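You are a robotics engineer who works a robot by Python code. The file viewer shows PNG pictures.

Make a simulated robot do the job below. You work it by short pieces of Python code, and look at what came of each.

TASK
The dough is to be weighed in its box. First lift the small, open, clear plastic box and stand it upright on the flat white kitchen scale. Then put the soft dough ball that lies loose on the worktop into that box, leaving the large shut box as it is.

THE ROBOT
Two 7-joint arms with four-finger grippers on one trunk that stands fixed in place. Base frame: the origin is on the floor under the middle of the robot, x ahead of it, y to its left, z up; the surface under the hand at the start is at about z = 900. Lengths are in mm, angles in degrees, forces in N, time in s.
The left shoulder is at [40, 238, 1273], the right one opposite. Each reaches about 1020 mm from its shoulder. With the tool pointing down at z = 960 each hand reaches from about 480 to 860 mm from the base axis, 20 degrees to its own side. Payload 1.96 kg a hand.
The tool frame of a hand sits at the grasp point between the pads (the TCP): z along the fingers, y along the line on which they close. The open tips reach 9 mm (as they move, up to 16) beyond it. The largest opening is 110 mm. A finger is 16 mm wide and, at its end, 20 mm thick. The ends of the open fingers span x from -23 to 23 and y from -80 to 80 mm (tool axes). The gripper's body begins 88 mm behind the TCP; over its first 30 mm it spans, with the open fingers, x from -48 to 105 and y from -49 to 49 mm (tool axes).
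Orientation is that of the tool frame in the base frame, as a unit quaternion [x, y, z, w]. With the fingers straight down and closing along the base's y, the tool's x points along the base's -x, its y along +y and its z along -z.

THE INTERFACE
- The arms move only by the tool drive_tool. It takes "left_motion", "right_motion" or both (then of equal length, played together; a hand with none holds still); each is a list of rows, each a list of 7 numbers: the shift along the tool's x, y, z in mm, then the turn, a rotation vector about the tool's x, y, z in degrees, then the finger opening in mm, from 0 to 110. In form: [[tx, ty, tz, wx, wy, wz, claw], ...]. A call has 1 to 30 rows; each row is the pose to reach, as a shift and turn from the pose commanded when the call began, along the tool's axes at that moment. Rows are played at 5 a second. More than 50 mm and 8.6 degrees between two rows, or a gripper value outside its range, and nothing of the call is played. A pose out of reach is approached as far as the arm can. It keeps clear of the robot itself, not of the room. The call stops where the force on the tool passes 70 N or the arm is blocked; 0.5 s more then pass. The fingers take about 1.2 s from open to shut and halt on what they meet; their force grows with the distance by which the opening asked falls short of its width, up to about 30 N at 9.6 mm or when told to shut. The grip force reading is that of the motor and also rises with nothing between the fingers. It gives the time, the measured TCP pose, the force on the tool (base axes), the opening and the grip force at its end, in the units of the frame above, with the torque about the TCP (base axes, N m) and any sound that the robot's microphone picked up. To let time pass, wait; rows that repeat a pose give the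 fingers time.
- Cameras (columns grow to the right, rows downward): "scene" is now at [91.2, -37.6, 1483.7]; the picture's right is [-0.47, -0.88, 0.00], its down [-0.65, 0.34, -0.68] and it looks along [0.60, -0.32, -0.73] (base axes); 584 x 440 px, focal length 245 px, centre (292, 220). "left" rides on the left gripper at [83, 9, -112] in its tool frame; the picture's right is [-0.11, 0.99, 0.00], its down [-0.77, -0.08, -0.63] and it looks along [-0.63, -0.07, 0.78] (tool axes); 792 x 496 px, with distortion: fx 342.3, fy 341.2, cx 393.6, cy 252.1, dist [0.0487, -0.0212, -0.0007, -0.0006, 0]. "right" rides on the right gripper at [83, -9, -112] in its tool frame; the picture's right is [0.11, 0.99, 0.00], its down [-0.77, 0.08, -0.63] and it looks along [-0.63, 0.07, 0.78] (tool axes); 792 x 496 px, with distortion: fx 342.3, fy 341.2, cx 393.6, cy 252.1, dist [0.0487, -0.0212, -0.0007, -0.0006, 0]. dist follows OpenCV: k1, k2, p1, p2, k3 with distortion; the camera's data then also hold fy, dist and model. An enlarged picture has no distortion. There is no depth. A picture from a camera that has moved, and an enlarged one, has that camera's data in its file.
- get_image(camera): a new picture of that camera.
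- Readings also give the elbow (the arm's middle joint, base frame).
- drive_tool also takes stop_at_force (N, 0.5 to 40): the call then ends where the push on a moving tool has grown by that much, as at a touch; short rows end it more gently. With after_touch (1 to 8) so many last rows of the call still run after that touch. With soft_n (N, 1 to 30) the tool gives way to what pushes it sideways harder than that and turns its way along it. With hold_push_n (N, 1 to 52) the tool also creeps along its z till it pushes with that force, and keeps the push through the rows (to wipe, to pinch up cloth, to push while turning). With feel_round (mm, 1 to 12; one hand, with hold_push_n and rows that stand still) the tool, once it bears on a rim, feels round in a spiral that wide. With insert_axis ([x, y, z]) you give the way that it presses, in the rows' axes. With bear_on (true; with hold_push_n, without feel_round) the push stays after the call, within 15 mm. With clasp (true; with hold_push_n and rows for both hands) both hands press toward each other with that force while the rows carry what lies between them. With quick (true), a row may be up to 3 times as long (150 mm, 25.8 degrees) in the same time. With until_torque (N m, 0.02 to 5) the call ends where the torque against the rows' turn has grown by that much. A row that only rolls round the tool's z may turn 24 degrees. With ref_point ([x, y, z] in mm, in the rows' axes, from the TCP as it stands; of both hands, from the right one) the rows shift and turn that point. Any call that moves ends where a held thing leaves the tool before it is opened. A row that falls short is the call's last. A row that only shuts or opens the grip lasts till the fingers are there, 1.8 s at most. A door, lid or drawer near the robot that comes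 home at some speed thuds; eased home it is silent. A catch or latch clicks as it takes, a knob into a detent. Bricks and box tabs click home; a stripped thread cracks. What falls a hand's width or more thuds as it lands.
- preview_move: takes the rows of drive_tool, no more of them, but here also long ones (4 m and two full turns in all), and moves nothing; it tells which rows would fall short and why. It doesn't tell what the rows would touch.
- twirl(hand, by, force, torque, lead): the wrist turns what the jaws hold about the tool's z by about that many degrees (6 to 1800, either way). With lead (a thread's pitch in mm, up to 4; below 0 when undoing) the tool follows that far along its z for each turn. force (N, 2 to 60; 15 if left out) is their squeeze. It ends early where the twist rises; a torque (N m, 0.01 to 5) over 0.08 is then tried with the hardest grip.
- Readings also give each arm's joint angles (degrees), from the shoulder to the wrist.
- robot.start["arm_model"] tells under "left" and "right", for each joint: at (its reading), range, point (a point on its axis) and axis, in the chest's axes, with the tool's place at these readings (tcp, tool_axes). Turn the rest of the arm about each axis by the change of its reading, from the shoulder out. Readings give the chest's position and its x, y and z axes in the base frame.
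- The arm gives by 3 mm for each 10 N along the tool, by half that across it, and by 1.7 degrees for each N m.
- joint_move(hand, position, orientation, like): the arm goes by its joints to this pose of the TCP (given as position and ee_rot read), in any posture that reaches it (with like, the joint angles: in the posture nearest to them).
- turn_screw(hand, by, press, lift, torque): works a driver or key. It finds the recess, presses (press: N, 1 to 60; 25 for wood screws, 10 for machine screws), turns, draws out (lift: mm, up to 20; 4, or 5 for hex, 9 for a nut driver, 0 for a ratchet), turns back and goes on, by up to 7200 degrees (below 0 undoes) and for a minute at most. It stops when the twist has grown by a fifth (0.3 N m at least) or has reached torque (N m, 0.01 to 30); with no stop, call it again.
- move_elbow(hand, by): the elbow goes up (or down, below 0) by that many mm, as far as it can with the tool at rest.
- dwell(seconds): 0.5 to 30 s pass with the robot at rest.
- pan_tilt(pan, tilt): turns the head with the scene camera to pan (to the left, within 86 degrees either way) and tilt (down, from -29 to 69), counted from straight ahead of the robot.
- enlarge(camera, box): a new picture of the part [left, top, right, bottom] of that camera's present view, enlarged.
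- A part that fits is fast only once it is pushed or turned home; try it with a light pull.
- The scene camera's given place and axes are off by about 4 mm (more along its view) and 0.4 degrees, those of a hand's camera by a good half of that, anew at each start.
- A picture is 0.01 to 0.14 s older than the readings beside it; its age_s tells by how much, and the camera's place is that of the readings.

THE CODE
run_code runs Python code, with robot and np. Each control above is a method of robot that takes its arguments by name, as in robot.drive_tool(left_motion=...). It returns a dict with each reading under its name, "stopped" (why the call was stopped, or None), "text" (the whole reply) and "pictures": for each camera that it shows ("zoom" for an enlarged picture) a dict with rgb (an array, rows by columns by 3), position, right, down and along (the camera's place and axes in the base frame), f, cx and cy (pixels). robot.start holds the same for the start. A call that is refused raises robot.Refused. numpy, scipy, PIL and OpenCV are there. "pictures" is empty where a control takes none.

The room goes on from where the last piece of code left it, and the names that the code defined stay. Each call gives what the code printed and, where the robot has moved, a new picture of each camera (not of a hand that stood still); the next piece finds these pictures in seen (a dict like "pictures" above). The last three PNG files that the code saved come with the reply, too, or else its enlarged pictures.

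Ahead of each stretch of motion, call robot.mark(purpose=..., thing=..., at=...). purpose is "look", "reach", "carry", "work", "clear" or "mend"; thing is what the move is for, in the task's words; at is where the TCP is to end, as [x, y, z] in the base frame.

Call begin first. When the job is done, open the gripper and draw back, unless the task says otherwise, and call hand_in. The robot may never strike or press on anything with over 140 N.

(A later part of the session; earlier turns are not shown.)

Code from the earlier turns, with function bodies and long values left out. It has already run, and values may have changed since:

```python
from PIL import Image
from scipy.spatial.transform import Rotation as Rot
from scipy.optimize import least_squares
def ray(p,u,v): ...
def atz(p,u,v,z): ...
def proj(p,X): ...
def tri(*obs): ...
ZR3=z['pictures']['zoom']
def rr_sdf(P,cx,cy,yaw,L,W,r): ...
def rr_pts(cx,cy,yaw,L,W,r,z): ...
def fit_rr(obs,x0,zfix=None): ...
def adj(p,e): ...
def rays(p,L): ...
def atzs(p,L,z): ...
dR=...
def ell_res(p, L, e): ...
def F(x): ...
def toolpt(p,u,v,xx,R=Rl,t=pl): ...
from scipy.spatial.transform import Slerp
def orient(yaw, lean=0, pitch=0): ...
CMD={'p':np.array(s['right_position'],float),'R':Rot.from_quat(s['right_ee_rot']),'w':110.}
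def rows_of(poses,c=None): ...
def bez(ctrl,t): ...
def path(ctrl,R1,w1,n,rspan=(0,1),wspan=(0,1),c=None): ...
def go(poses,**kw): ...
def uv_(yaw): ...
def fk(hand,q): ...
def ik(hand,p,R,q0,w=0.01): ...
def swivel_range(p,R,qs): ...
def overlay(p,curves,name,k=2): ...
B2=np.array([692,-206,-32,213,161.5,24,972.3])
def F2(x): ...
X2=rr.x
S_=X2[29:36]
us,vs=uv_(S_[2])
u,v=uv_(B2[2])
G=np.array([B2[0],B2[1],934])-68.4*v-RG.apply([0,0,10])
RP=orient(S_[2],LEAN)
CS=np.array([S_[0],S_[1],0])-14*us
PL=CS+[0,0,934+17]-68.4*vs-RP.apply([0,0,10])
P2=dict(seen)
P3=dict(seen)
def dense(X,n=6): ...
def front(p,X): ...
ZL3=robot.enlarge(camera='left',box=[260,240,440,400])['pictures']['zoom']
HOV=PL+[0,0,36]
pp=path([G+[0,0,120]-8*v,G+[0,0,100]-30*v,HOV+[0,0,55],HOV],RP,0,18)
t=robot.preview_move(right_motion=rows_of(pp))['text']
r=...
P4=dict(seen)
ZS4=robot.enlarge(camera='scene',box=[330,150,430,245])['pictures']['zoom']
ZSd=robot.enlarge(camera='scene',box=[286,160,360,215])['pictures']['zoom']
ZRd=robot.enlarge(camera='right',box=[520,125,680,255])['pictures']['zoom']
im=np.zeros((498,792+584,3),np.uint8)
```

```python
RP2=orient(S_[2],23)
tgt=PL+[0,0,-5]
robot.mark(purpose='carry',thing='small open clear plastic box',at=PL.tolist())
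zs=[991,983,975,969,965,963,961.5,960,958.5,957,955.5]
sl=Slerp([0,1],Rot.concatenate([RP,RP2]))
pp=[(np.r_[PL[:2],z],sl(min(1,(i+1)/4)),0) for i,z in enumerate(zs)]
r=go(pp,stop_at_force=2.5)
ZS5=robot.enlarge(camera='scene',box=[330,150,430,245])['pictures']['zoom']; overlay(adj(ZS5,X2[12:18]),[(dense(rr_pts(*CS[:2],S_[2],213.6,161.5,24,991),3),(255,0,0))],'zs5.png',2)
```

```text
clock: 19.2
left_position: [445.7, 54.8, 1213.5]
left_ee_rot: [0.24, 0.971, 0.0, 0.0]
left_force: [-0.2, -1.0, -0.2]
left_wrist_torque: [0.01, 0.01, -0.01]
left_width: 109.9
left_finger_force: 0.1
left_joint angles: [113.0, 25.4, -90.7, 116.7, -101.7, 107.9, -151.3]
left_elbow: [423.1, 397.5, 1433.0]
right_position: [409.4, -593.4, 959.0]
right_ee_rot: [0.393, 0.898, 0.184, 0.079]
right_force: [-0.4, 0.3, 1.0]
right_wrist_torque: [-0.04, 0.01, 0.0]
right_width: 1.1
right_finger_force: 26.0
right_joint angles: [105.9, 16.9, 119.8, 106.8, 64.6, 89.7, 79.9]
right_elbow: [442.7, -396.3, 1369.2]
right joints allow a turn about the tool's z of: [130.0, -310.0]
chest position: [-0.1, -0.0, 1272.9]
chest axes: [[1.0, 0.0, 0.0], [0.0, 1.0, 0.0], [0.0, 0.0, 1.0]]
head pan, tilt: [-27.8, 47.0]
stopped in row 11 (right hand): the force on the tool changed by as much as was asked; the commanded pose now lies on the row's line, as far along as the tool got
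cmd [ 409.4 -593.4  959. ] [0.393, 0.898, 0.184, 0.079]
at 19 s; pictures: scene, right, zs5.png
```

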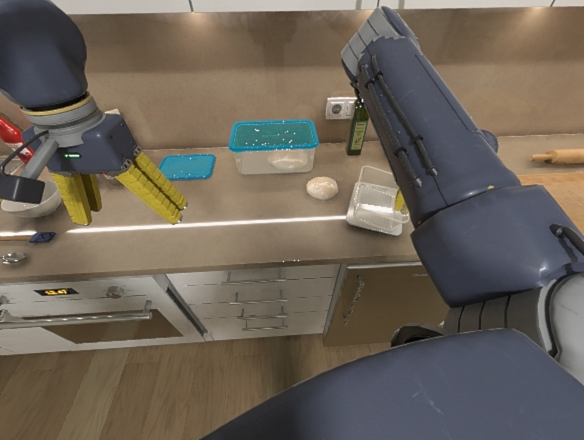

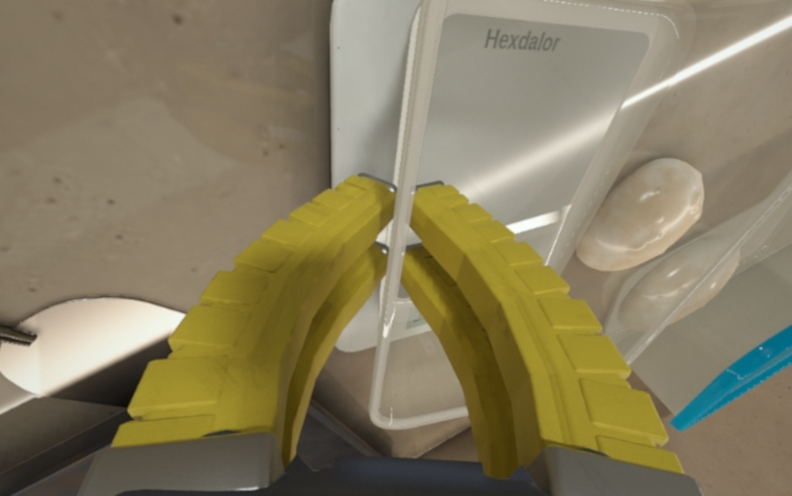

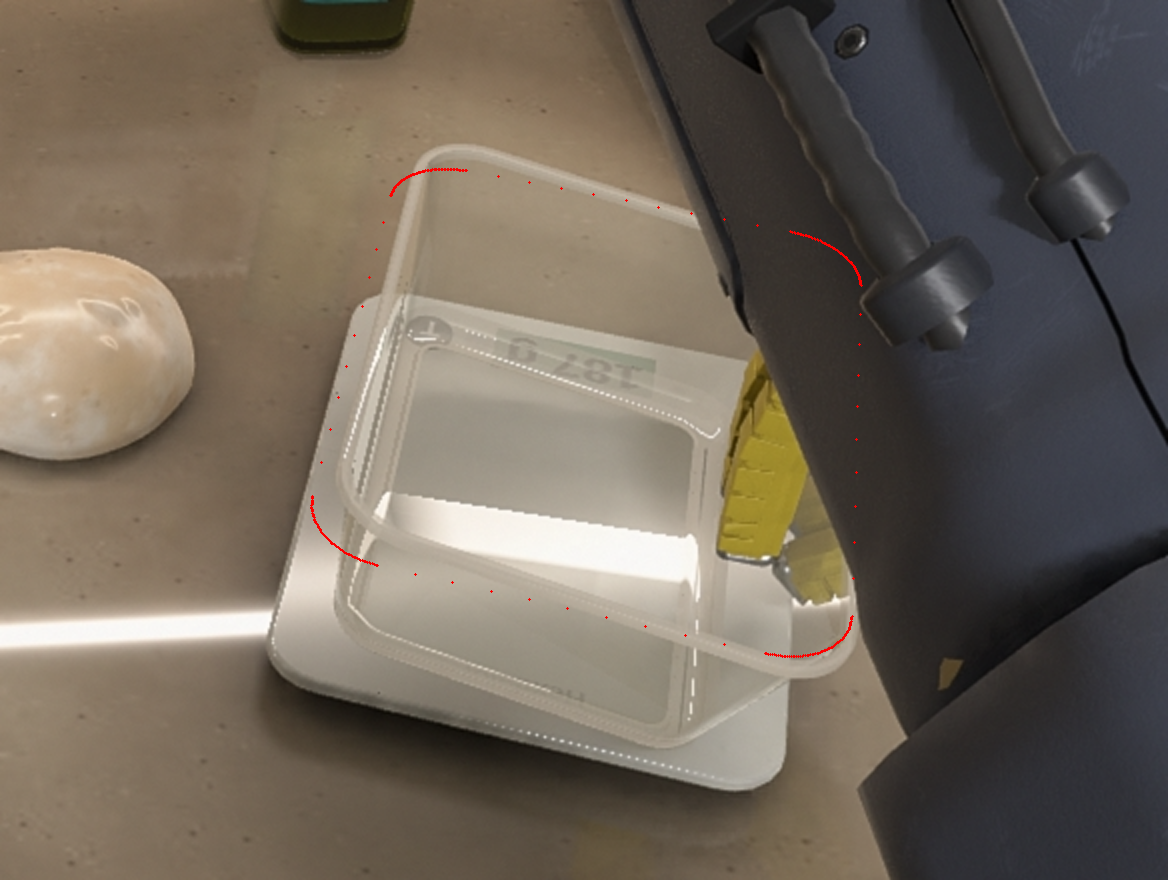

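```python
CMD.update(p=np.r_[PL[:2],959.0],R=RP2,w=0)
RP3=orient(S_[2],16.5); p3=CMD['p']+2.5*vs+[0,0,2]
robot.mark(purpose='carry',thing='small open clear plastic box',at=p3.tolist())
pp=path([p3],RP3,0,4)
r=go(pp+[(p3,RP3,44)])
ZS5=robot.enlarge(camera='scene',box=[330,150,430,245])['pictures']['zoom']; overlay(adj(ZS5,X2[12:18]),[(dense(rr_pts(*CS[:2],S_[2],213.6,161.5,24,991),3),(255,0,0))],'zs5.png',2)
```

```text
clock: 20.8
left_position: [445.7, 54.7, 1213.5]
left_ee_rot: [0.24, 0.971, 0.0, 0.0]
left_force: [-0.9, -0.7, 0.5]
left_wrist_torque: [-0.01, 0.04, -0.02]
left_width: 109.9
left_finger_force: 0.0
left_joint angles: [113.0, 25.4, -90.7, 116.7, -101.7, 107.9, -151.3]
left_elbow: [423.1, 397.5, 1433.0]
right_position: [411.3, -593.0, 960.3]
right_ee_rot: [0.397, 0.906, 0.134, 0.055]
right_force: [0.3, 0.1, -0.1]
right_wrist_torque: [0.01, -0.02, 0.01]
right_width: 45.1
right_finger_force: 3.8
right_joint angles: [103.5, 12.1, 117.0, 107.7, 65.9, 87.5, 84.0]
right_elbow: [459.5, -359.6, 1357.8]
right joints allow a turn about the tool's z of: [100.0, -310.0]
chest position: [-0.1, -0.0, 1272.9]
chest axes: [[1.0, 0.0, 0.0], [0.0, 1.0, 0.0], [0.0, 0.0, 1.0]]
head pan, tilt: [-27.8, 47.0]
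cmd [ 413.57 -594.34  961.  ] [0.397, 0.906, 0.131, 0.058]
at 21 s; pictures: scene, right, zs5.png
```

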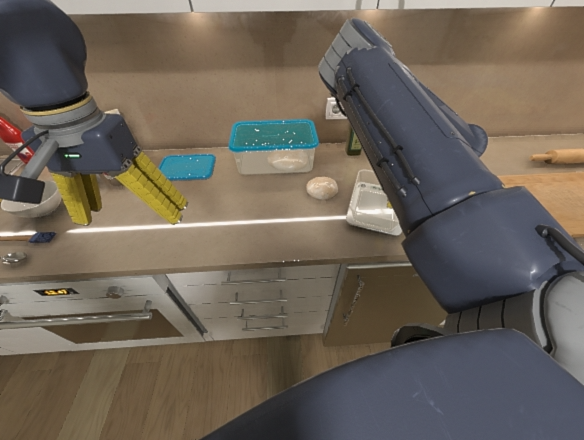

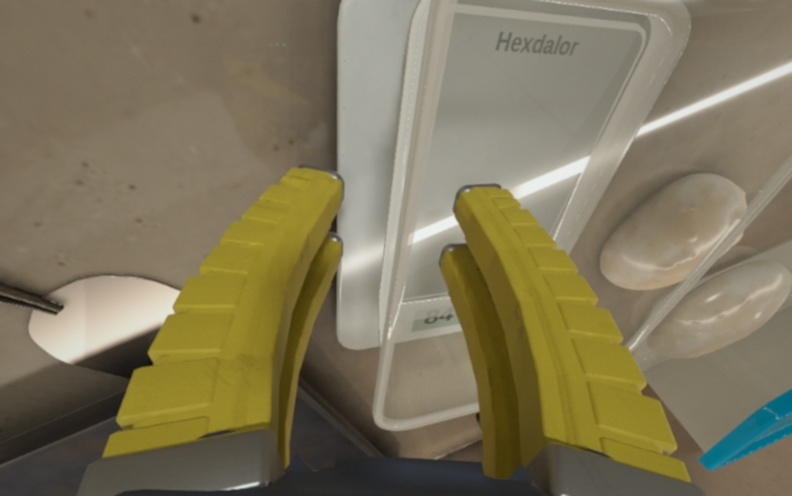

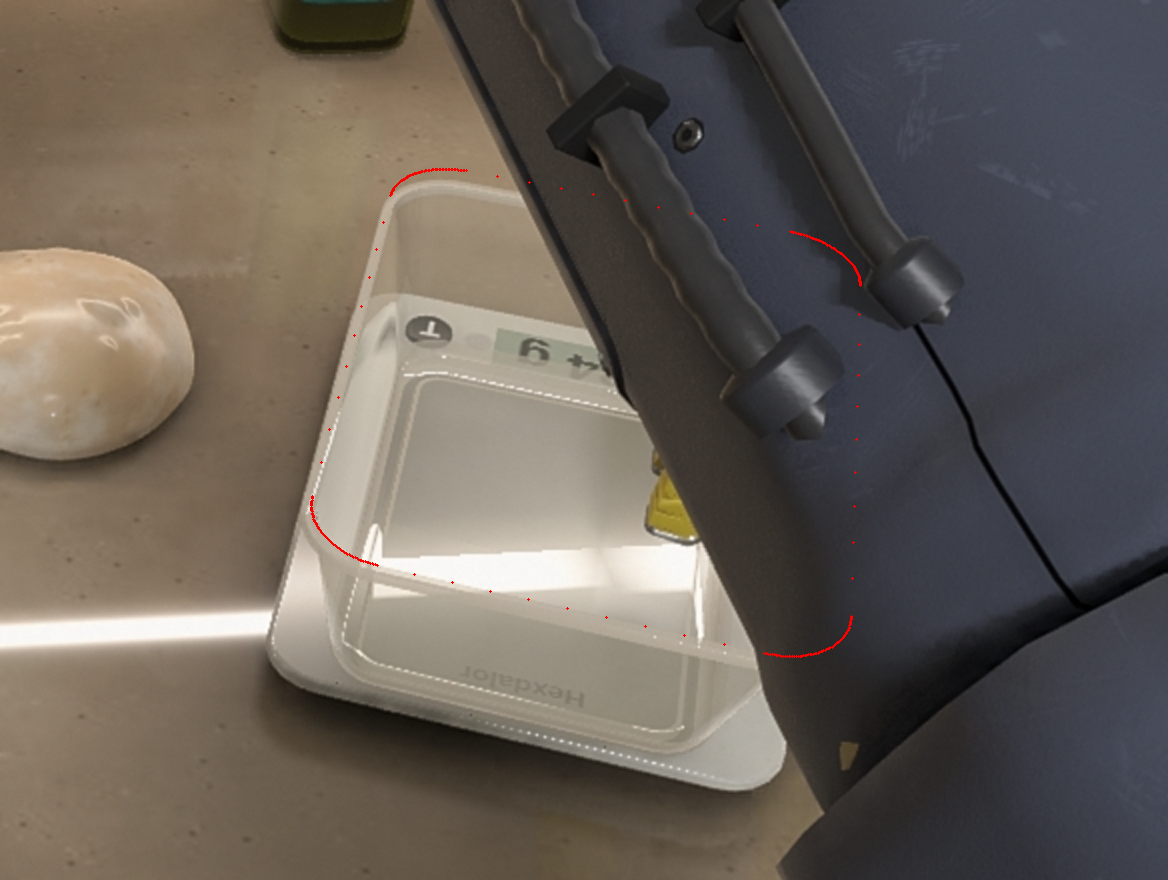

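```python
P5=dict(seen)
dSd=[(a-792,b) for a,b in [(953,210),(960,185),(990,160),(1030,138),(1085,135),(1140,143),(1175,165),(1195,195),(1202,232),(1196,258),(1170,287),(1135,308),(1090,315),(1045,309),(1000,290),(970,262),(956,238)]]
dRd=[(450,51),(500,59),(545,81),(572,103),(586,155),(585,210),(575,255),(520,325),(465,385),(400,422),(340,445),(280,452),(230,440),(195,415),(177,375),(400,62),(360,85)]
dR2=[(a/2,b/2) for a,b in [(10,476),(80,462),(170,466),(260,483),(330,513),(372,550),(295,712),(220,745),(150,763),(80,769),(10,760)]]
eR=X2[6:12]; eS=X2[12:18]
def Fd(x):
    d=x[:7]; out=[]
    for i,(p,L) in enumerate([(adj(ZR3,eR),dR),(adj(ZSd,eS),dSd),(ZRd,dRd),(P2['right'],dR2)]):
        out.append(ell_res(adj(p,np.r_[x[7+3*i:10+3*i],0,0,0]),L,d)/1.5)
    return np.r_[np.concatenate(out),x[7:]/1.5]
rd=least_squares(Fd,np.r_[X2[36:43],np.zeros(12)]); print(rd.x,rd.fun.round(1))
for p,L,nm in [(adj(ZR3,eR),dR,'R0'),(adj(ZSd,eS),dSd,'S'),(ZRd,dRd,'R4')]:
    Q=atzs(p,L,916)
    print(nm,[(a,round(np.ptp(Q@uv_(a)[0]))) for a in range(-90,90,15)])
Z6=robot.enlarge(camera='right',box=[590,160,760,300])['pictures']['zoom']
```

```text
[ 645.49 -458.61  910.52   62.39   57.29   52.92   31.22    1.84   -2.69
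    0.73   -0.31   -0.97    0.67   -0.97    3.28   -0.24   -0.56    0.39
   -1.17] [ 1.5  0.8 -0.5 -0.9  0.   1.2  0.7 -0.5 -0.4 -0.5 -1.3  0.2  0.8  0.1
 -0.2  0.  -1.3 -0.6  0.7  0.4  0.9 -0.9 -0.1 -1.   0.4  0.3 -0.6 -0.6
 -0.1 -0.2  0.6  0.2 -0.3 -0.5 -0.7  0.   0.6 -0.4 -0.8 -0.2 -0.5 -0.
  0.8 -0.4  0.4 -0.   0.2  0.4  0.4  0.5 -0.   0.6 -0.4  0.4  0.4 -0.7
 -0.7  0.   1.1 -0.2 -0.1  0.3  0.6  0.2  1.2 -1.8  0.5 -0.2 -0.6  0.4
 -0.6  2.2 -0.2 -0.4  0.3 -0.8]
R0 [(-90, 111), (-75, 109), (-60, 107), (-45, 107), (-30, 107), (-15, 110), (0, 111), (15, 112), (30, 114), (45, 117), (60, 117), (75, 113)]
S [(-90, 120), (-75, 124), (-60, 127), (-45, 126), (-30, 126), (-15, 125), (0, 123), (15, 116), (30, 115), (45, 113), (60, 112), (75, 115)]
R4 [(-90, 117), (-75, 110), (-60, 110), (-45, 119), (-30, 132), (-15, 144), (0, 150), (15, 146), (30, 138), (45, 145), (60, 142), (75, 130)]
at 21 s; pictures: 060_zoom.png
```

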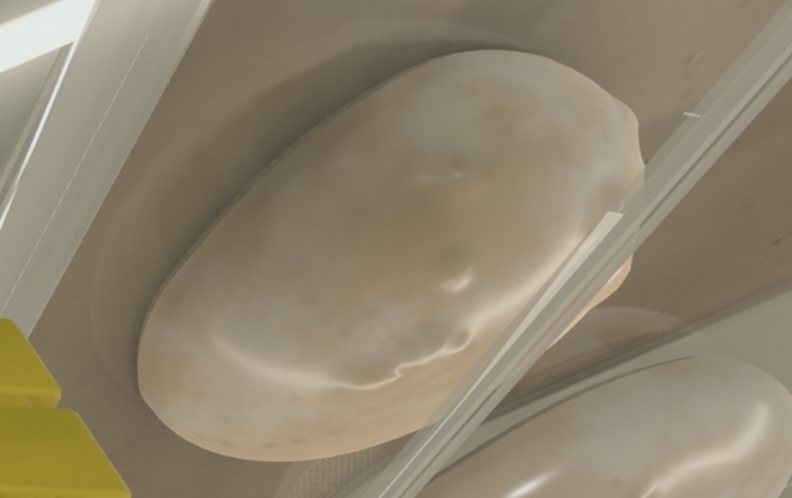

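```python
up=CMD['p']+[0,0,62]-13*vs
DC=np.array([645.,-458.,0]); RD=orient(45); HD=DC+[0,0,972]
c1=path([up],CMD['R'],44,5)
c2=path([up+[0,0,20]+40*vs,HD+[0,0,75]-40*vs,HD+[0,0,55],HD],RD,110,18,rspan=(0,0.95),wspan=(0.15,0.8),c={'p':up,'R':CMD['R'],'w':44})
print(np.array([p for p,_,_ in c2]).round(0)); print(max(np.degrees((a[1].inv()*b[1]).magnitude()) for a,b in zip(c2[:-1],c2[1:])))
t=robot.preview_move(right_motion=rows_of(c1+c2+[(DC+[0,0,918],RD,110),(DC+[0,0,1040],RD,110),(CS+[0,0,1040],RD,110),(CS+[0,0,940],RD,110)]))['text']; print(t)
if 'every row' in t:
    robot.mark(purpose='clear',thing='small open clear plastic box',at=up.tolist())
    r=go(c1)
    if not r['stopped']:
        robot.mark(purpose='reach',thing='soft dough ball',at=HD.tolist())
        r=go(c2)
```

```text
[[ 406. -601. 1024.]
 [ 412. -597. 1027.]
 [ 422. -590. 1030.]
 [ 436. -581. 1032.]
 [ 453. -571. 1035.]
 [ 472. -560. 1036.]
 [ 493. -548. 1037.]
 [ 515. -536. 1038.]
 [ 538. -523. 1037.]
 [ 561. -510. 1035.]
 [ 582. -497. 1032.]
 [ 603. -485. 1027.]
 [ 621. -474. 1019.]
 [ 634. -466. 1008.]
 [ 642. -460.  995.]
 [ 644. -458.  983.]
 [ 645. -458.  975.]
 [ 645. -458.  972.]]
8.164513721765305
every row is in reach
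clock: 22.2
left_position: [445.7, 54.8, 1213.5]
left_ee_rot: [0.24, 0.971, 0.0, 0.0]
left_force: [0.5, -0.6, 0.2]
left_wrist_torque: [0.0, -0.01, 0.01]
left_width: 109.9
left_finger_force: 0.0
left_joint angles: [113.0, 25.4, -90.7, 116.7, -101.7, 107.9, -151.3]
left_elbow: [423.1, 397.5, 1433.0]
right_position: [400.1, -602.3, 1022.1]
right_ee_rot: [0.398, 0.906, 0.134, 0.057]
right_force: [0.1, 0.7, 0.1]
right_wrist_torque: [-0.02, -0.02, 0.05]
right_width: 45.1
right_finger_force: 3.4
right_joint angles: [110.2, 12.0, 112.2, 109.1, 58.2, 89.3, 84.6]
right_elbow: [445.9, -361.8, 1408.0]
right joints allow a turn about the tool's z of: [130.0, -360.0]
chest position: [-0.1, -0.0, 1272.9]
chest axes: [[1.0, 0.0, 0.0], [0.0, 1.0, 0.0], [0.0, 0.0, 1.0]]
head pan, tilt: [-27.8, 47.0]
cmd [ 404.01 -603.15 1023.  ] [0.397, 0.906, 0.131, 0.058]
clock: 26.1
left_position: [445.7, 54.8, 1213.5]
left_ee_rot: [0.24, 0.971, 0.0, 0.0]
left_force: [0.2, 0.5, 0.4]
left_wrist_torque: [0.0, 0.01, 0.0]
left_width: 109.9
left_finger_force: 0.1
left_joint angles: [113.0, 25.4, -90.7, 116.7, -101.7, 107.9, -151.3]
left_elbow: [423.1, 397.5, 1433.0]
right_position: [641.4, -457.6, 971.9]
right_ee_rot: [-0.382, 0.924, 0.002, -0.001]
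right_force: [0.2, -0.2, -0.4]
right_wrist_torque: [-0.04, -0.01, -0.02]
right_width: 109.9
right_finger_force: 0.1
right_joint angles: [103.3, -8.3, 125.2, 80.5, 48.9, 71.7, 52.8]
right_elbow: [474.4, -199.8, 1353.8]
right joints allow a turn about the tool's z of: [140.0, -240.0]
chest position: [-0.1, -0.0, 1272.9]
chest axes: [[1.0, 0.0, 0.0], [0.0, 1.0, 0.0], [0.0, 0.0, 1.0]]
head pan, tilt: [-27.8, 47.0]
cmd [ 645. -458.  972.] [-0.383, 0.924, -0.0, -0.0]
at 26 s; pictures: scene, right
```

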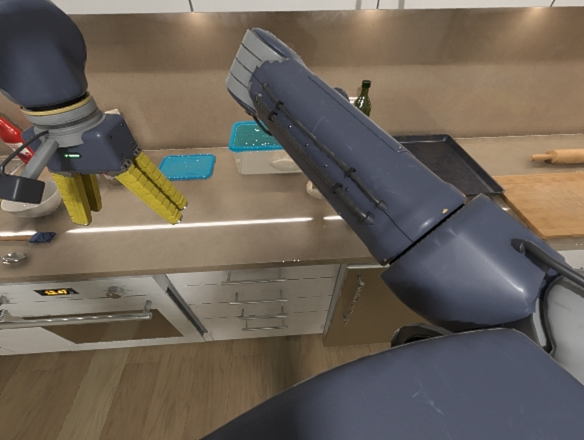

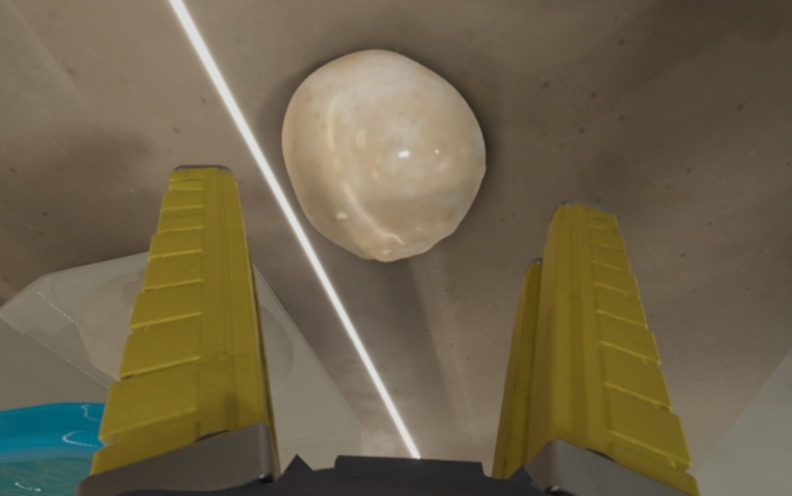

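```python
P6=dict(seen); r6=r
d6=[(375,49),(405,55),(440,75),(468,103),(482,135),(486,168),(477,197),(452,233),(425,251),(388,262),(355,256),(320,233),(300,205),(286,170),(282,135),(288,103),(310,74),(340,56)]
Rr=Rot.from_quat(r['right_ee_rot']).as_matrix(); pr=np.array(r['right_position'])
for zz in (912,916,920):
    Q=(atzs(P6['right'],d6,zz)-pr)@Rr; print(zz,Q[:,0].min(),Q[:,0].max(),Q[:,1].min(),Q[:,1].max())
print(Q.round(0))
e=least_squares(lambda x: ell_res(P6['right'],d6,np.r_[x[:2],910.5,x[2:5],31]),[645,-458,60,57,53]).x; print(e,(np.r_[e[:2],pr[2]]-pr)@Rr)
for uv in [(222,172),(236,178),(572,208),(558,212)]: print(uv,toolpt(P6['right'],*uv,23,Rr,pr),toolpt(P6['right'],*uv,18,Rr,pr))
overlay(P6['right'],[(atzs(P6['right'],d6,916),(255,0,0))]+[(dense(np.array([[pr[0],pr[1],914]+Rr@[-23,y_,0],[pr[0],pr[1],914]+Rr@[23,y_,0]]),30),(0,255,0)) for y_ in (-56,56)],'o6.png',2)
```

```text
912 -65.00452796220242 54.7480479076849 -57.44408633133566 48.709695891262676
916 -61.57926347462142 55.3704434457073 -56.31233900476562 47.35686083696445
920 -58.15399898704046 55.99283898372975 -55.18059167819561 46.00402578266615
[[ 56. -14.  52.]
 [ 55.  -1.  52.]
 [ 49.  14.  52.]
 [ 40.  29.  52.]
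 [ 26.  39.  52.]
 [ 10.  46.  52.]
 [ -7.  46.  52.]
 [-32.  38.  52.]
 [-47.  24.  52.]
 [-58.   2.  52.]
 [-55. -18.  52.]
 [-40. -39.  52.]
 [-22. -49.  52.]
 [ -2. -55.  52.]
 [ 16. -55.  52.]
 [ 31. -51.  52.]
 [ 44. -41.  52.]
 [ 52. -28.  52.]]
[ 646.22 -459.47   68.32   57.59   52.56] [-2.09 -4.73 -0.02]
(222, 172) [ 23.   -60.88  -3.07] [ 18.   -65.31   6.18]
(236, 178) [ 23.   -55.29  -6.2 ] [ 18.   -59.25   2.78]
(572, 208) [23.   61.21 -5.26] [18.   67.23  3.8 ]
(558, 212) [23.   54.69 -8.94] [18.   60.16 -0.2 ]
at 26 s; pictures: o6.png
```

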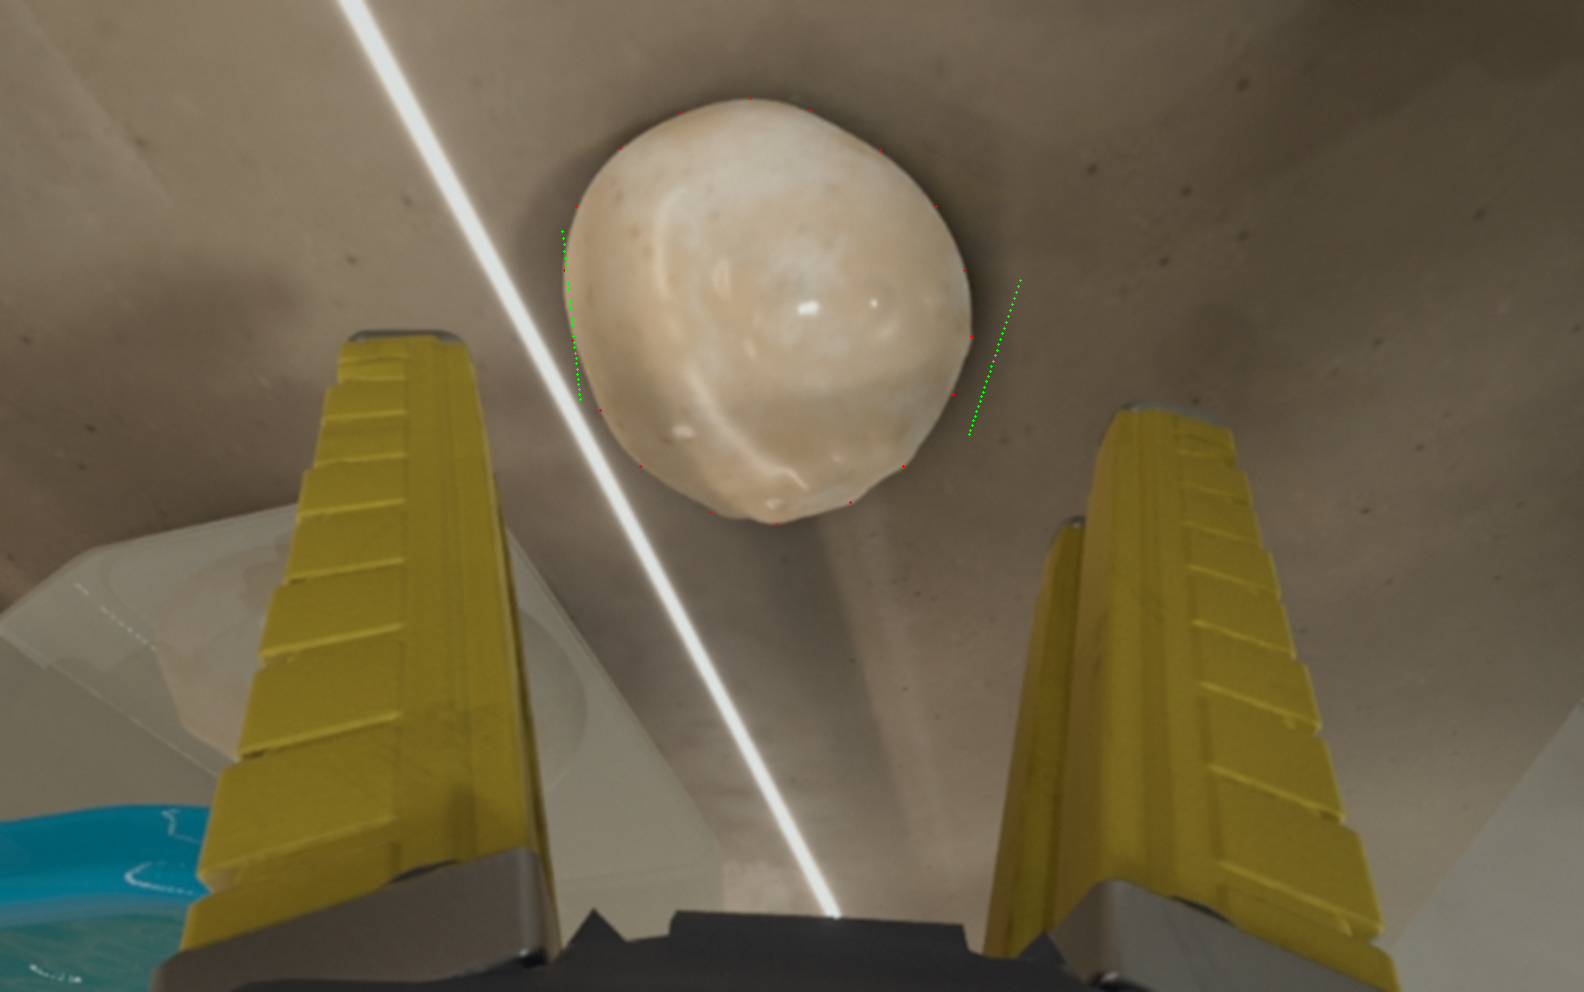

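```python
GD=CMD['p']+RD.apply([-1.5,-4.5,0]); GD[2]=919; RD2=orient(48)
robot.mark(purpose='reach',thing='soft dough ball',at=GD.tolist())
pp=path([GD+[0,0,35],GD],RD2,110,7,rspan=(0,0.6))
r=go(pp+[(GD,RD2,w) for w in (101,92,84,76)])
```

```text
clock: 29.7
left_position: [445.6, 54.8, 1213.5]
left_ee_rot: [0.24, 0.971, 0.0, 0.0]
left_force: [-0.8, -0.2, 0.5]
left_mean force: [-0.04, -0.28, 0.0]
left_wrist_torque: [0.03, -0.02, -0.01]
left_width: 109.9
left_finger_force: 0.1
left_joint angles: [113.0, 25.4, -90.7, 116.7, -101.7, 107.9, -151.3]
left_elbow: [423.1, 397.5, 1433.0]
right_position: [646.6, -459.2, 918.4]
right_ee_rot: [-0.407, 0.914, 0.003, -0.002]
right_force: [0.4, 0.2, 2.0]
right_mean force: [0.27, -0.21, 0.99]
right_wrist_torque: [-0.01, 0.01, -0.04]
right_width: 78.4
right_finger_force: 9.1
right_joint angles: [98.4, -6.9, 126.5, 76.9, 52.3, 68.6, 51.3]
right_elbow: [480.3, -212.4, 1320.6]
right joints allow a turn about the tool's z of: [130.0, -240.0]
chest position: [-0.2, 0.1, 1272.9]
chest axes: [[1.0, 0.0, 0.0001], [0.0, 1.0, 0.0], [-0.0001, 0.0, 1.0]]
head pan, tilt: [-27.8, 47.0]
cmd [ 649.24 -460.12  919.  ] [-0.407, 0.914, 0.0, 0.0]
at 30 s; pictures: scene, right
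```

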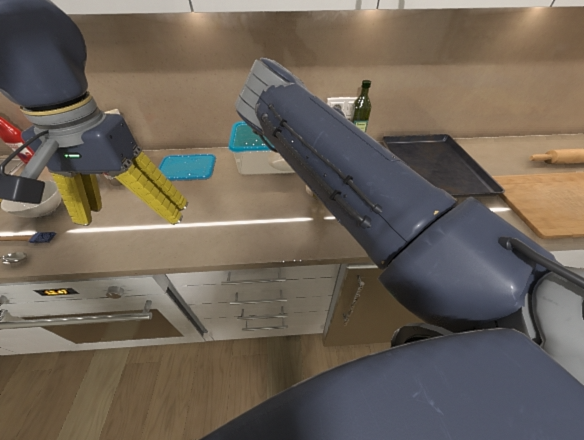

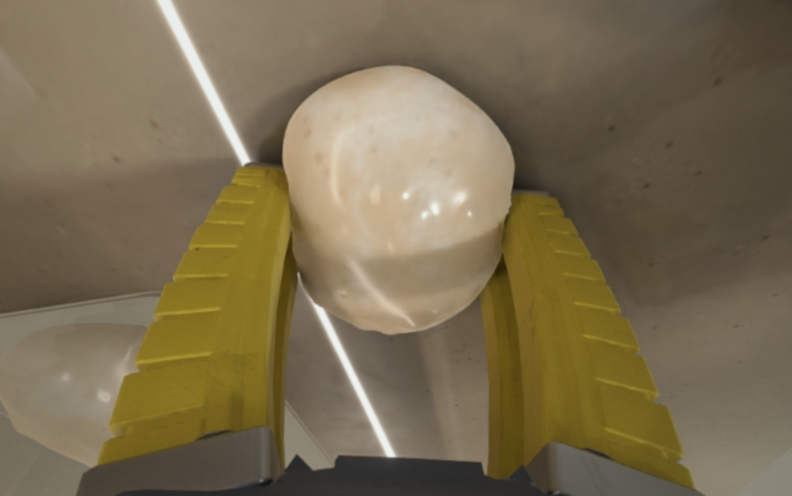

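```python
ring5=[(470,9),(550,16),(630,23),(644,34),(615,100),(585,160),(430,298),(405,302),(415,200),(437,100)]
print(least_squares(lambda x: rr_sdf(atzs(P5['right'],ring5,924.5),*x,157,106.5,10),[465,-547,-47]).x,CS)
rim5=[(a/2,b/2) for a,b in [(440,179),(510,190),(400,192),(370,275),(335,400),(303,520),(320,555),(370,581),(550,625),(740,665)]]
print(least_squares(lambda x: rr_sdf(atzs(adj(ZS5,eS),rim5,991),*x,213.6,161.5,24),[465,-547,-47]).x)
UPD=GD+[0,0,112]-12*vs
robot.mark(purpose='carry',thing='soft dough ball',at=UPD.tolist())
pp=[(GD+[0,0,0.5],RD2,70),(GD+[0,0,1],RD2,65),(GD+[0,0,2],RD2,65)]
pp+=path([GD+[0,0,85],UPD],RD2,65,9,c={'p':GD+[0,0,2],'R':RD2,'w':65})
r=go(pp)
```

```text
[ 468.25 -547.4   -46.89] [ 465.13 -546.81    0.  ]
[ 460.49 -541.    -47.83]
clock: 33.2
left_position: [445.7, 54.6, 1213.5]
left_ee_rot: [0.24, 0.971, 0.0, 0.0]
left_force: [-0.4, 0.4, -0.1]
left_wrist_torque: [0.0, -0.04, -0.02]
left_width: 109.9
left_finger_force: 0.0
left_joint angles: [113.0, 25.4, -90.7, 116.7, -101.7, 107.9, -151.3]
left_elbow: [423.1, 397.5, 1433.0]
right_position: [637.4, -468.2, 1031.0]
right_ee_rot: [-0.407, 0.914, 0.002, -0.003]
right_force: [0.0, -0.8, -2.8]
right_wrist_torque: [0.02, -0.03, 0.0]
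right_width: 67.2
right_finger_force: 6.6
right_joint angles: [108.7, -7.8, 124.4, 81.4, 42.9, 75.2, 49.3]
right_elbow: [464.7, -206.4, 1398.6]
right joints allow a turn about the tool's z of: [170.0, -240.0]
chest position: [-0.1, -0.2, 1272.9]
chest axes: [[1.0, 0.0, 0.0], [0.0, 1.0, 0.0002], [0.0, -0.0002, 1.0]]
head pan, tilt: [-27.8, 47.0]
cmd [ 640.42 -468.26 1031.  ] [-0.407, 0.914, 0.0, 0.0]
at 33 s; pictures: scene, right
```

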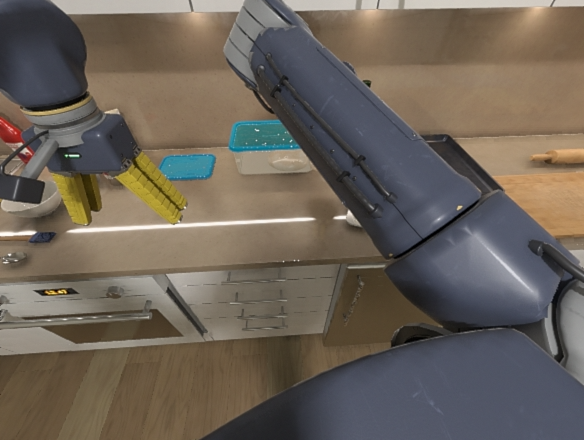

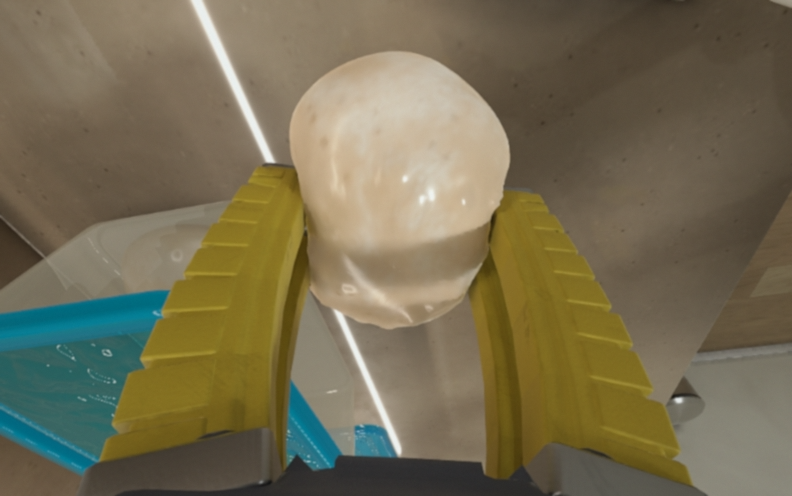

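```python
TB=np.array([471.,-541.3,0]); RB=orient(43); H2=TB+[0,0,990]
pp=path([CMD['p']-40*vs+[0,0,12],TB+[0,0,1050],TB+[0,0,1045],TB+[0,0,1035],H2],RB,61,13,rspan=(0,0.7),wspan=(0,0.01))
print(np.array([p for p,_,_ in pp]).round(0))
robot.mark(purpose='carry',thing='soft dough ball',at=H2.tolist())
r=go(pp)
```

```text
[[ 638. -471. 1032.]
 [ 629. -476. 1034.]
 [ 615. -484. 1037.]
 [ 596. -493. 1039.]
 [ 575. -502. 1041.]
 [ 551. -512. 1043.]
 [ 527. -521. 1044.]
 [ 503. -530. 1043.]
 [ 481. -538. 1038.]
 [ 472. -541. 1021.]
 [ 471. -541. 1004.]
 [ 471. -541.  994.]
 [ 471. -541.  990.]]
clock: 36.1
left_position: [445.8, 54.5, 1213.4]
left_ee_rot: [0.24, 0.971, 0.0, 0.0]
left_force: [0.5, -0.8, 0.6]
left_wrist_torque: [0.02, -0.02, 0.01]
left_width: 109.9
left_finger_force: 0.0
left_joint angles: [113.0, 25.4, -90.7, 116.7, -101.7, 107.9, -151.3]
left_elbow: [423.1, 397.5, 1433.0]
right_position: [467.6, -541.4, 986.1]
right_ee_rot: [-0.367, 0.93, 0.004, -0.001]
right_force: [-0.2, -0.2, -3.3]
right_wrist_torque: [0.01, -0.01, 0.0]
right_width: 63.1
right_finger_force: 6.1
right_joint angles: [112.7, 0.6, 126.2, 106.3, 57.3, 59.6, 27.7]
right_elbow: [453.3, -270.2, 1426.8]
right joints allow a turn about the tool's z of: [170.0, -230.0]
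chest position: [-0.0, -0.2, 1272.9]
chest axes: [[1.0, 0.0, -0.0001], [0.0, 1.0, 0.0002], [0.0001, -0.0002, 1.0]]
head pan, tilt: [-27.8, 47.0]
cmd [ 471.  -541.3  990. ] [-0.367, 0.93, 0.0, 0.0]
at 36 s; pictures: scene, right
```

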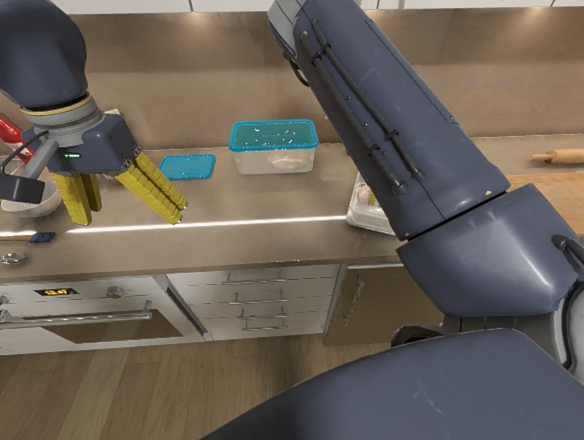

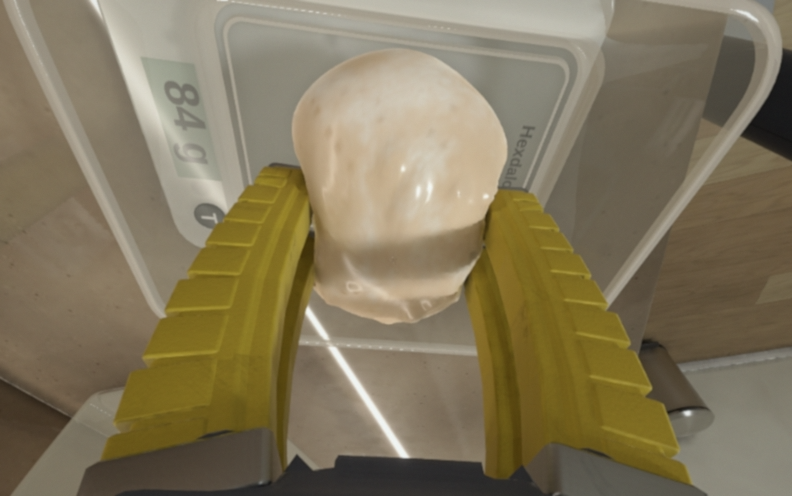

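```python
P7=dict(seen); Rr=Rot.from_quat(r['right_ee_rot']).as_matrix(); pr=np.array(r['right_position'])
ring7=[(240,17),(330,32),(480,49),(555,58),(570,72),(555,120),(530,185),(245,175),(234,100),(226,30)]
xb=least_squares(lambda x: rr_sdf(atzs(P7['right'],ring7,x[3]),*x[:3],157,106.5,10),[465,-547,-47,924]).x; print(xb,(np.r_[xb[:2],xb[3]]-pr)@Rr)
rim7=[(10,30),(75,170),(148,305),(330,349),(460,355),(620,298),(700,185),(770,85),(782,45),(765,8)]
xr=least_squares(lambda x: rr_sdf(atzs(P7['right'],rim7,x[3]),*x[:3],213.6,161.5,24),[465,-547,-47,991]); print(xr.x,(np.r_[xr.x[:2],xr.x[3]]-pr)@Rr,xr.fun.round(1))
d7=[(398,48),(350,60),(305,92),(292,130),(450,66),(490,105),(507,150),(315,290),(350,312),(405,324),(455,300)]
for dz in (0,8): print(((atzs(P7['right'],d7,pr[2]-dz)-pr)@Rr).round(0).tolist())
```

```text
[ 465.38 -547.1   -47.16  924.21] [ 5.58 -3.16 61.86]
[ 466.94 -546.82  -46.35  989.36] [ 4.18 -3.48 -3.29] [-0.8  1.   0.4 -0.2 -0.6  1.5 -0.2 -0.4 -0.2 -0.6]
[[65.0, -8.0, -0.0], [61.0, -21.0, -0.0], [51.0, -35.0, -0.0], [38.0, -40.0, -0.0], [62.0, 8.0, -0.0], [53.0, 23.0, 0.0], [39.0, 33.0, 0.0], [-36.0, -35.0, -0.0], [-50.0, -19.0, -0.0], [-56.0, 10.0, 0.0], [-36.0, 31.0, 0.0]]
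[[64.0, -7.0, 8.0], [59.0, -22.0, 8.0], [48.0, -36.0, 8.0], [35.0, -42.0, 8.0], [61.0, 9.0, 8.0], [51.0, 25.0, 8.0], [36.0, 36.0, 8.0], [-44.0, -37.0, 8.0], [-59.0, -19.0, 8.0], [-66.0, 11.0, 8.0], [-45.0, 34.0, 8.0]]
at 36 s; pictures: none, as the robot has not moved
```

```python
TD=TB+RB.apply([0,-1.5,0])+[0,0,946]
robot.mark(purpose='carry',thing='soft dough ball',at=TD.tolist())
r=go(path([TD],RB,61,8),stop_at_force=5)
```

```text
clock: 38.4
left_position: [445.7, 54.8, 1213.5]
left_ee_rot: [0.24, 0.971, 0.0, 0.0]
left_force: [0.3, 0.6, 0.1]
left_wrist_torque: [0.03, 0.03, -0.01]
left_width: 109.9
left_finger_force: 0.0
left_joint angles: [113.0, 25.4, -90.7, 116.7, -101.7, 107.9, -151.3]
left_elbow: [423.1, 397.5, 1433.0]
right_position: [469.5, -542.1, 945.8]
right_ee_rot: [-0.367, 0.93, 0.003, 0.0]
right_force: [0.4, 0.3, 0.9]
right_wrist_torque: [-0.02, 0.01, -0.02]
right_width: 63.1
right_finger_force: 5.9
right_joint angles: [108.4, 1.7, 128.1, 104.8, 62.4, 57.7, 26.1]
right_elbow: [464.4, -279.4, 1393.1]
right joints allow a turn about the tool's z of: [160.0, -220.0]
chest position: [-0.1, -0.0, 1272.9]
chest axes: [[1.0, 0.0, 0.0], [0.0, 1.0, 0.0], [0.0, 0.0, 1.0]]
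head pan, tilt: [-27.8, 47.0]
cmd [ 472.02 -542.4   946.  ] [-0.367, 0.93, 0.0, 0.0]
at 38 s; pictures: scene, right
```

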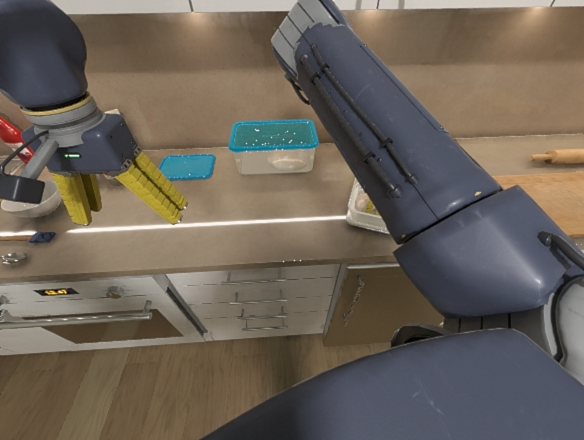

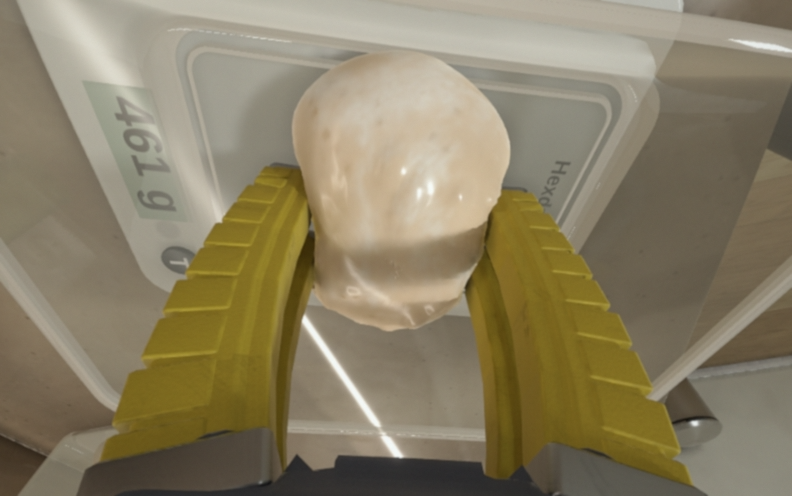

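```python
robot.mark(purpose='clear',thing='soft dough ball',at=TD.tolist())
r=go([(TD,RB,w) for w in (70,80,90,100)])
```

```text
clock: 40.4
left_position: [445.8, 54.8, 1213.5]
left_ee_rot: [0.24, 0.971, 0.0, 0.0]
left_force: [-0.6, -0.3, -0.5]
left_mean force: [0.1, -0.04, 0.05]
left_wrist_torque: [-0.02, -0.02, 0.02]
left_width: 109.9
left_finger_force: 0.0
left_joint angles: [113.0, 25.4, -90.7, 116.7, -101.7, 107.9, -151.3]
left_elbow: [423.1, 397.5, 1433.0]
right_position: [470.8, -542.9, 943.9]
right_ee_rot: [-0.367, 0.93, 0.003, 0.0]
right_force: [-0.2, 0.0, 0.2]
right_mean force: [-0.07, 0.14, 0.37]
right_wrist_torque: [0.01, -0.01, 0.0]
right_width: 101.1
right_finger_force: 1.2
right_joint angles: [108.7, 2.1, 128.8, 104.9, 62.5, 56.8, 26.3]
right_elbow: [465.1, -279.2, 1394.5]
right joints allow a turn about the tool's z of: [160.0, -220.0]
chest position: [-0.1, -0.0, 1272.9]
chest axes: [[1.0, 0.0, 0.0], [0.0, 1.0, 0.0], [0.0, 0.0, 1.0]]
head pan, tilt: [-27.8, 47.0]
cmd [ 472.02 -542.4   946.  ] [-0.367, 0.93, 0.0, 0.0]
at 40 s; pictures: scene, right
```

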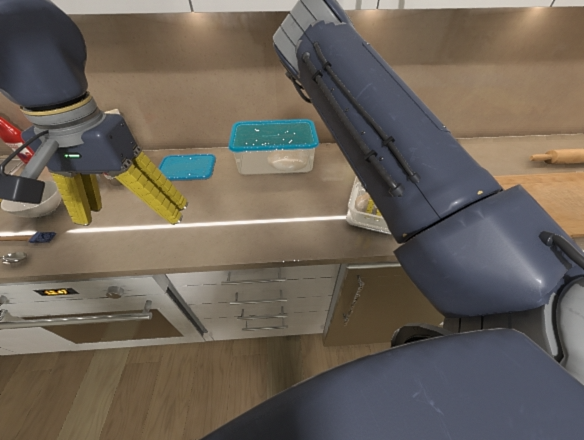

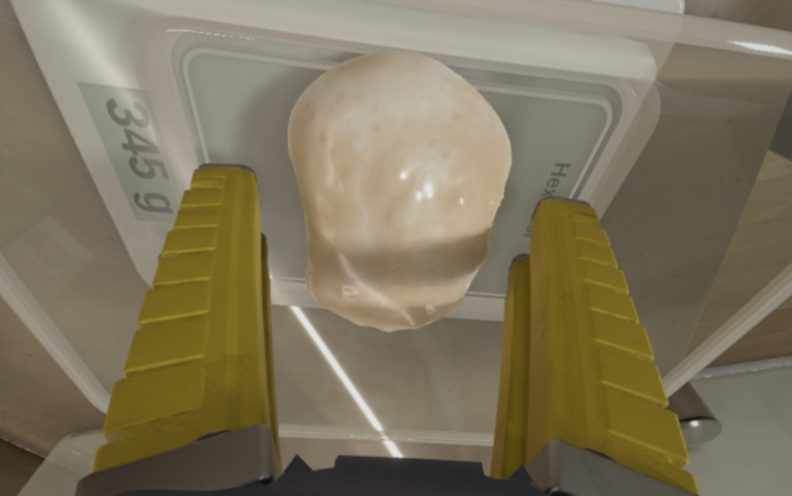

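```python
END=TD+[0,0,180]-30*vs
pp=path([TD+[0,0,110],TD+[0,0,140],END],RB,110,9,wspan=(0.5,0.8))
t=robot.preview_move(right_motion=rows_of(pp))['text']; print(t)
if 'every row' in t:
    robot.mark(purpose='clear',thing='soft dough ball',at=END.tolist())
    r=go(pp)
    robot.enlarge(camera='scene',box=[300,140,440,245])
    Image.fromarray(robot.get_image(camera='left')['pictures']['left']['rgb']).save('lend.png')
```

```text
every row is in reach
clock: 42.6
left_position: [445.7, 54.8, 1213.4]
left_ee_rot: [0.24, 0.971, 0.0, 0.0]
left_force: [0.0, -0.3, -0.3]
left_wrist_torque: [0.0, -0.04, 0.02]
left_width: 109.9
left_finger_force: 0.0
left_joint angles: [113.0, 25.4, -90.7, 116.7, -101.7, 107.9, -151.3]
left_elbow: [423.1, 397.5, 1433.0]
right_position: [446.6, -563.2, 1124.1]
right_ee_rot: [-0.367, 0.93, 0.003, -0.002]
right_force: [0.3, 0.9, 0.7]
right_wrist_torque: [-0.01, -0.01, -0.02]
right_width: 109.6
right_finger_force: 0.0
right_joint angles: [125.0, -0.8, 117.1, 106.6, 39.3, 69.6, 29.7]
right_elbow: [409.6, -262.5, 1514.6]
right joints allow a turn about the tool's z of: [210.0, -250.0]
chest position: [-0.1, -0.0, 1272.9]
chest axes: [[1.0, 0.0, 0.0], [0.0, 1.0, 0.0], [0.0, 0.0, 1.0]]
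head pan, tilt: [-27.8, 47.0]
cmd [ 449.97 -562.73 1126.  ] [-0.367, 0.93, 0.0, 0.0]
at 43 s; pictures: scene, right, lend.png
```

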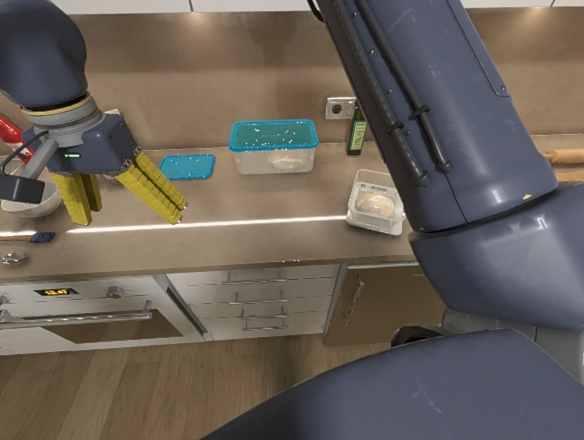

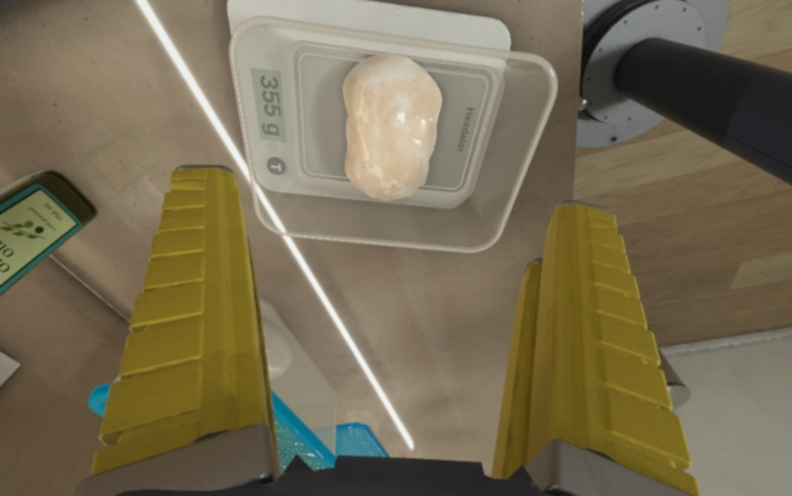

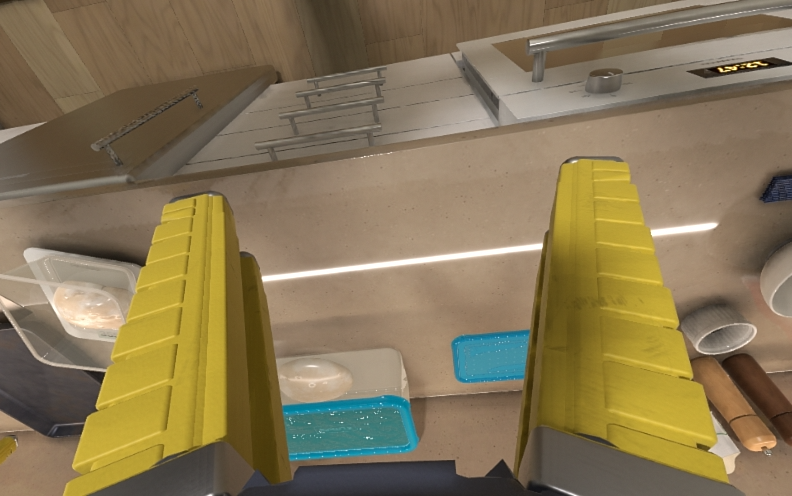

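```python
robot.enlarge(camera='scene',box=[300,140,440,245]); robot.enlarge(camera='right',box=[200,0,580,270]);
```

```text
at 43 s; pictures: 080_zoom.png, 081_zoom.png
```

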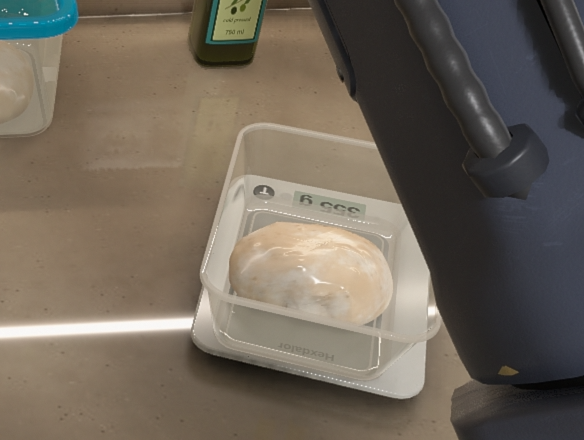

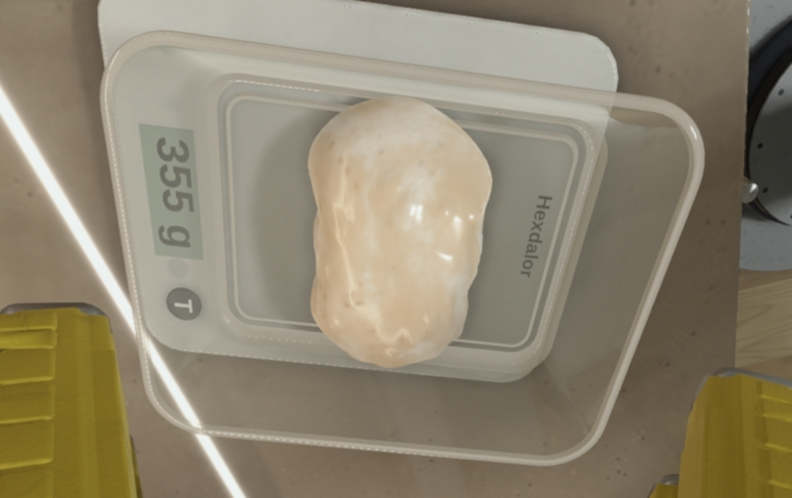

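Request:
hand_in()

```text
Handed in.
```

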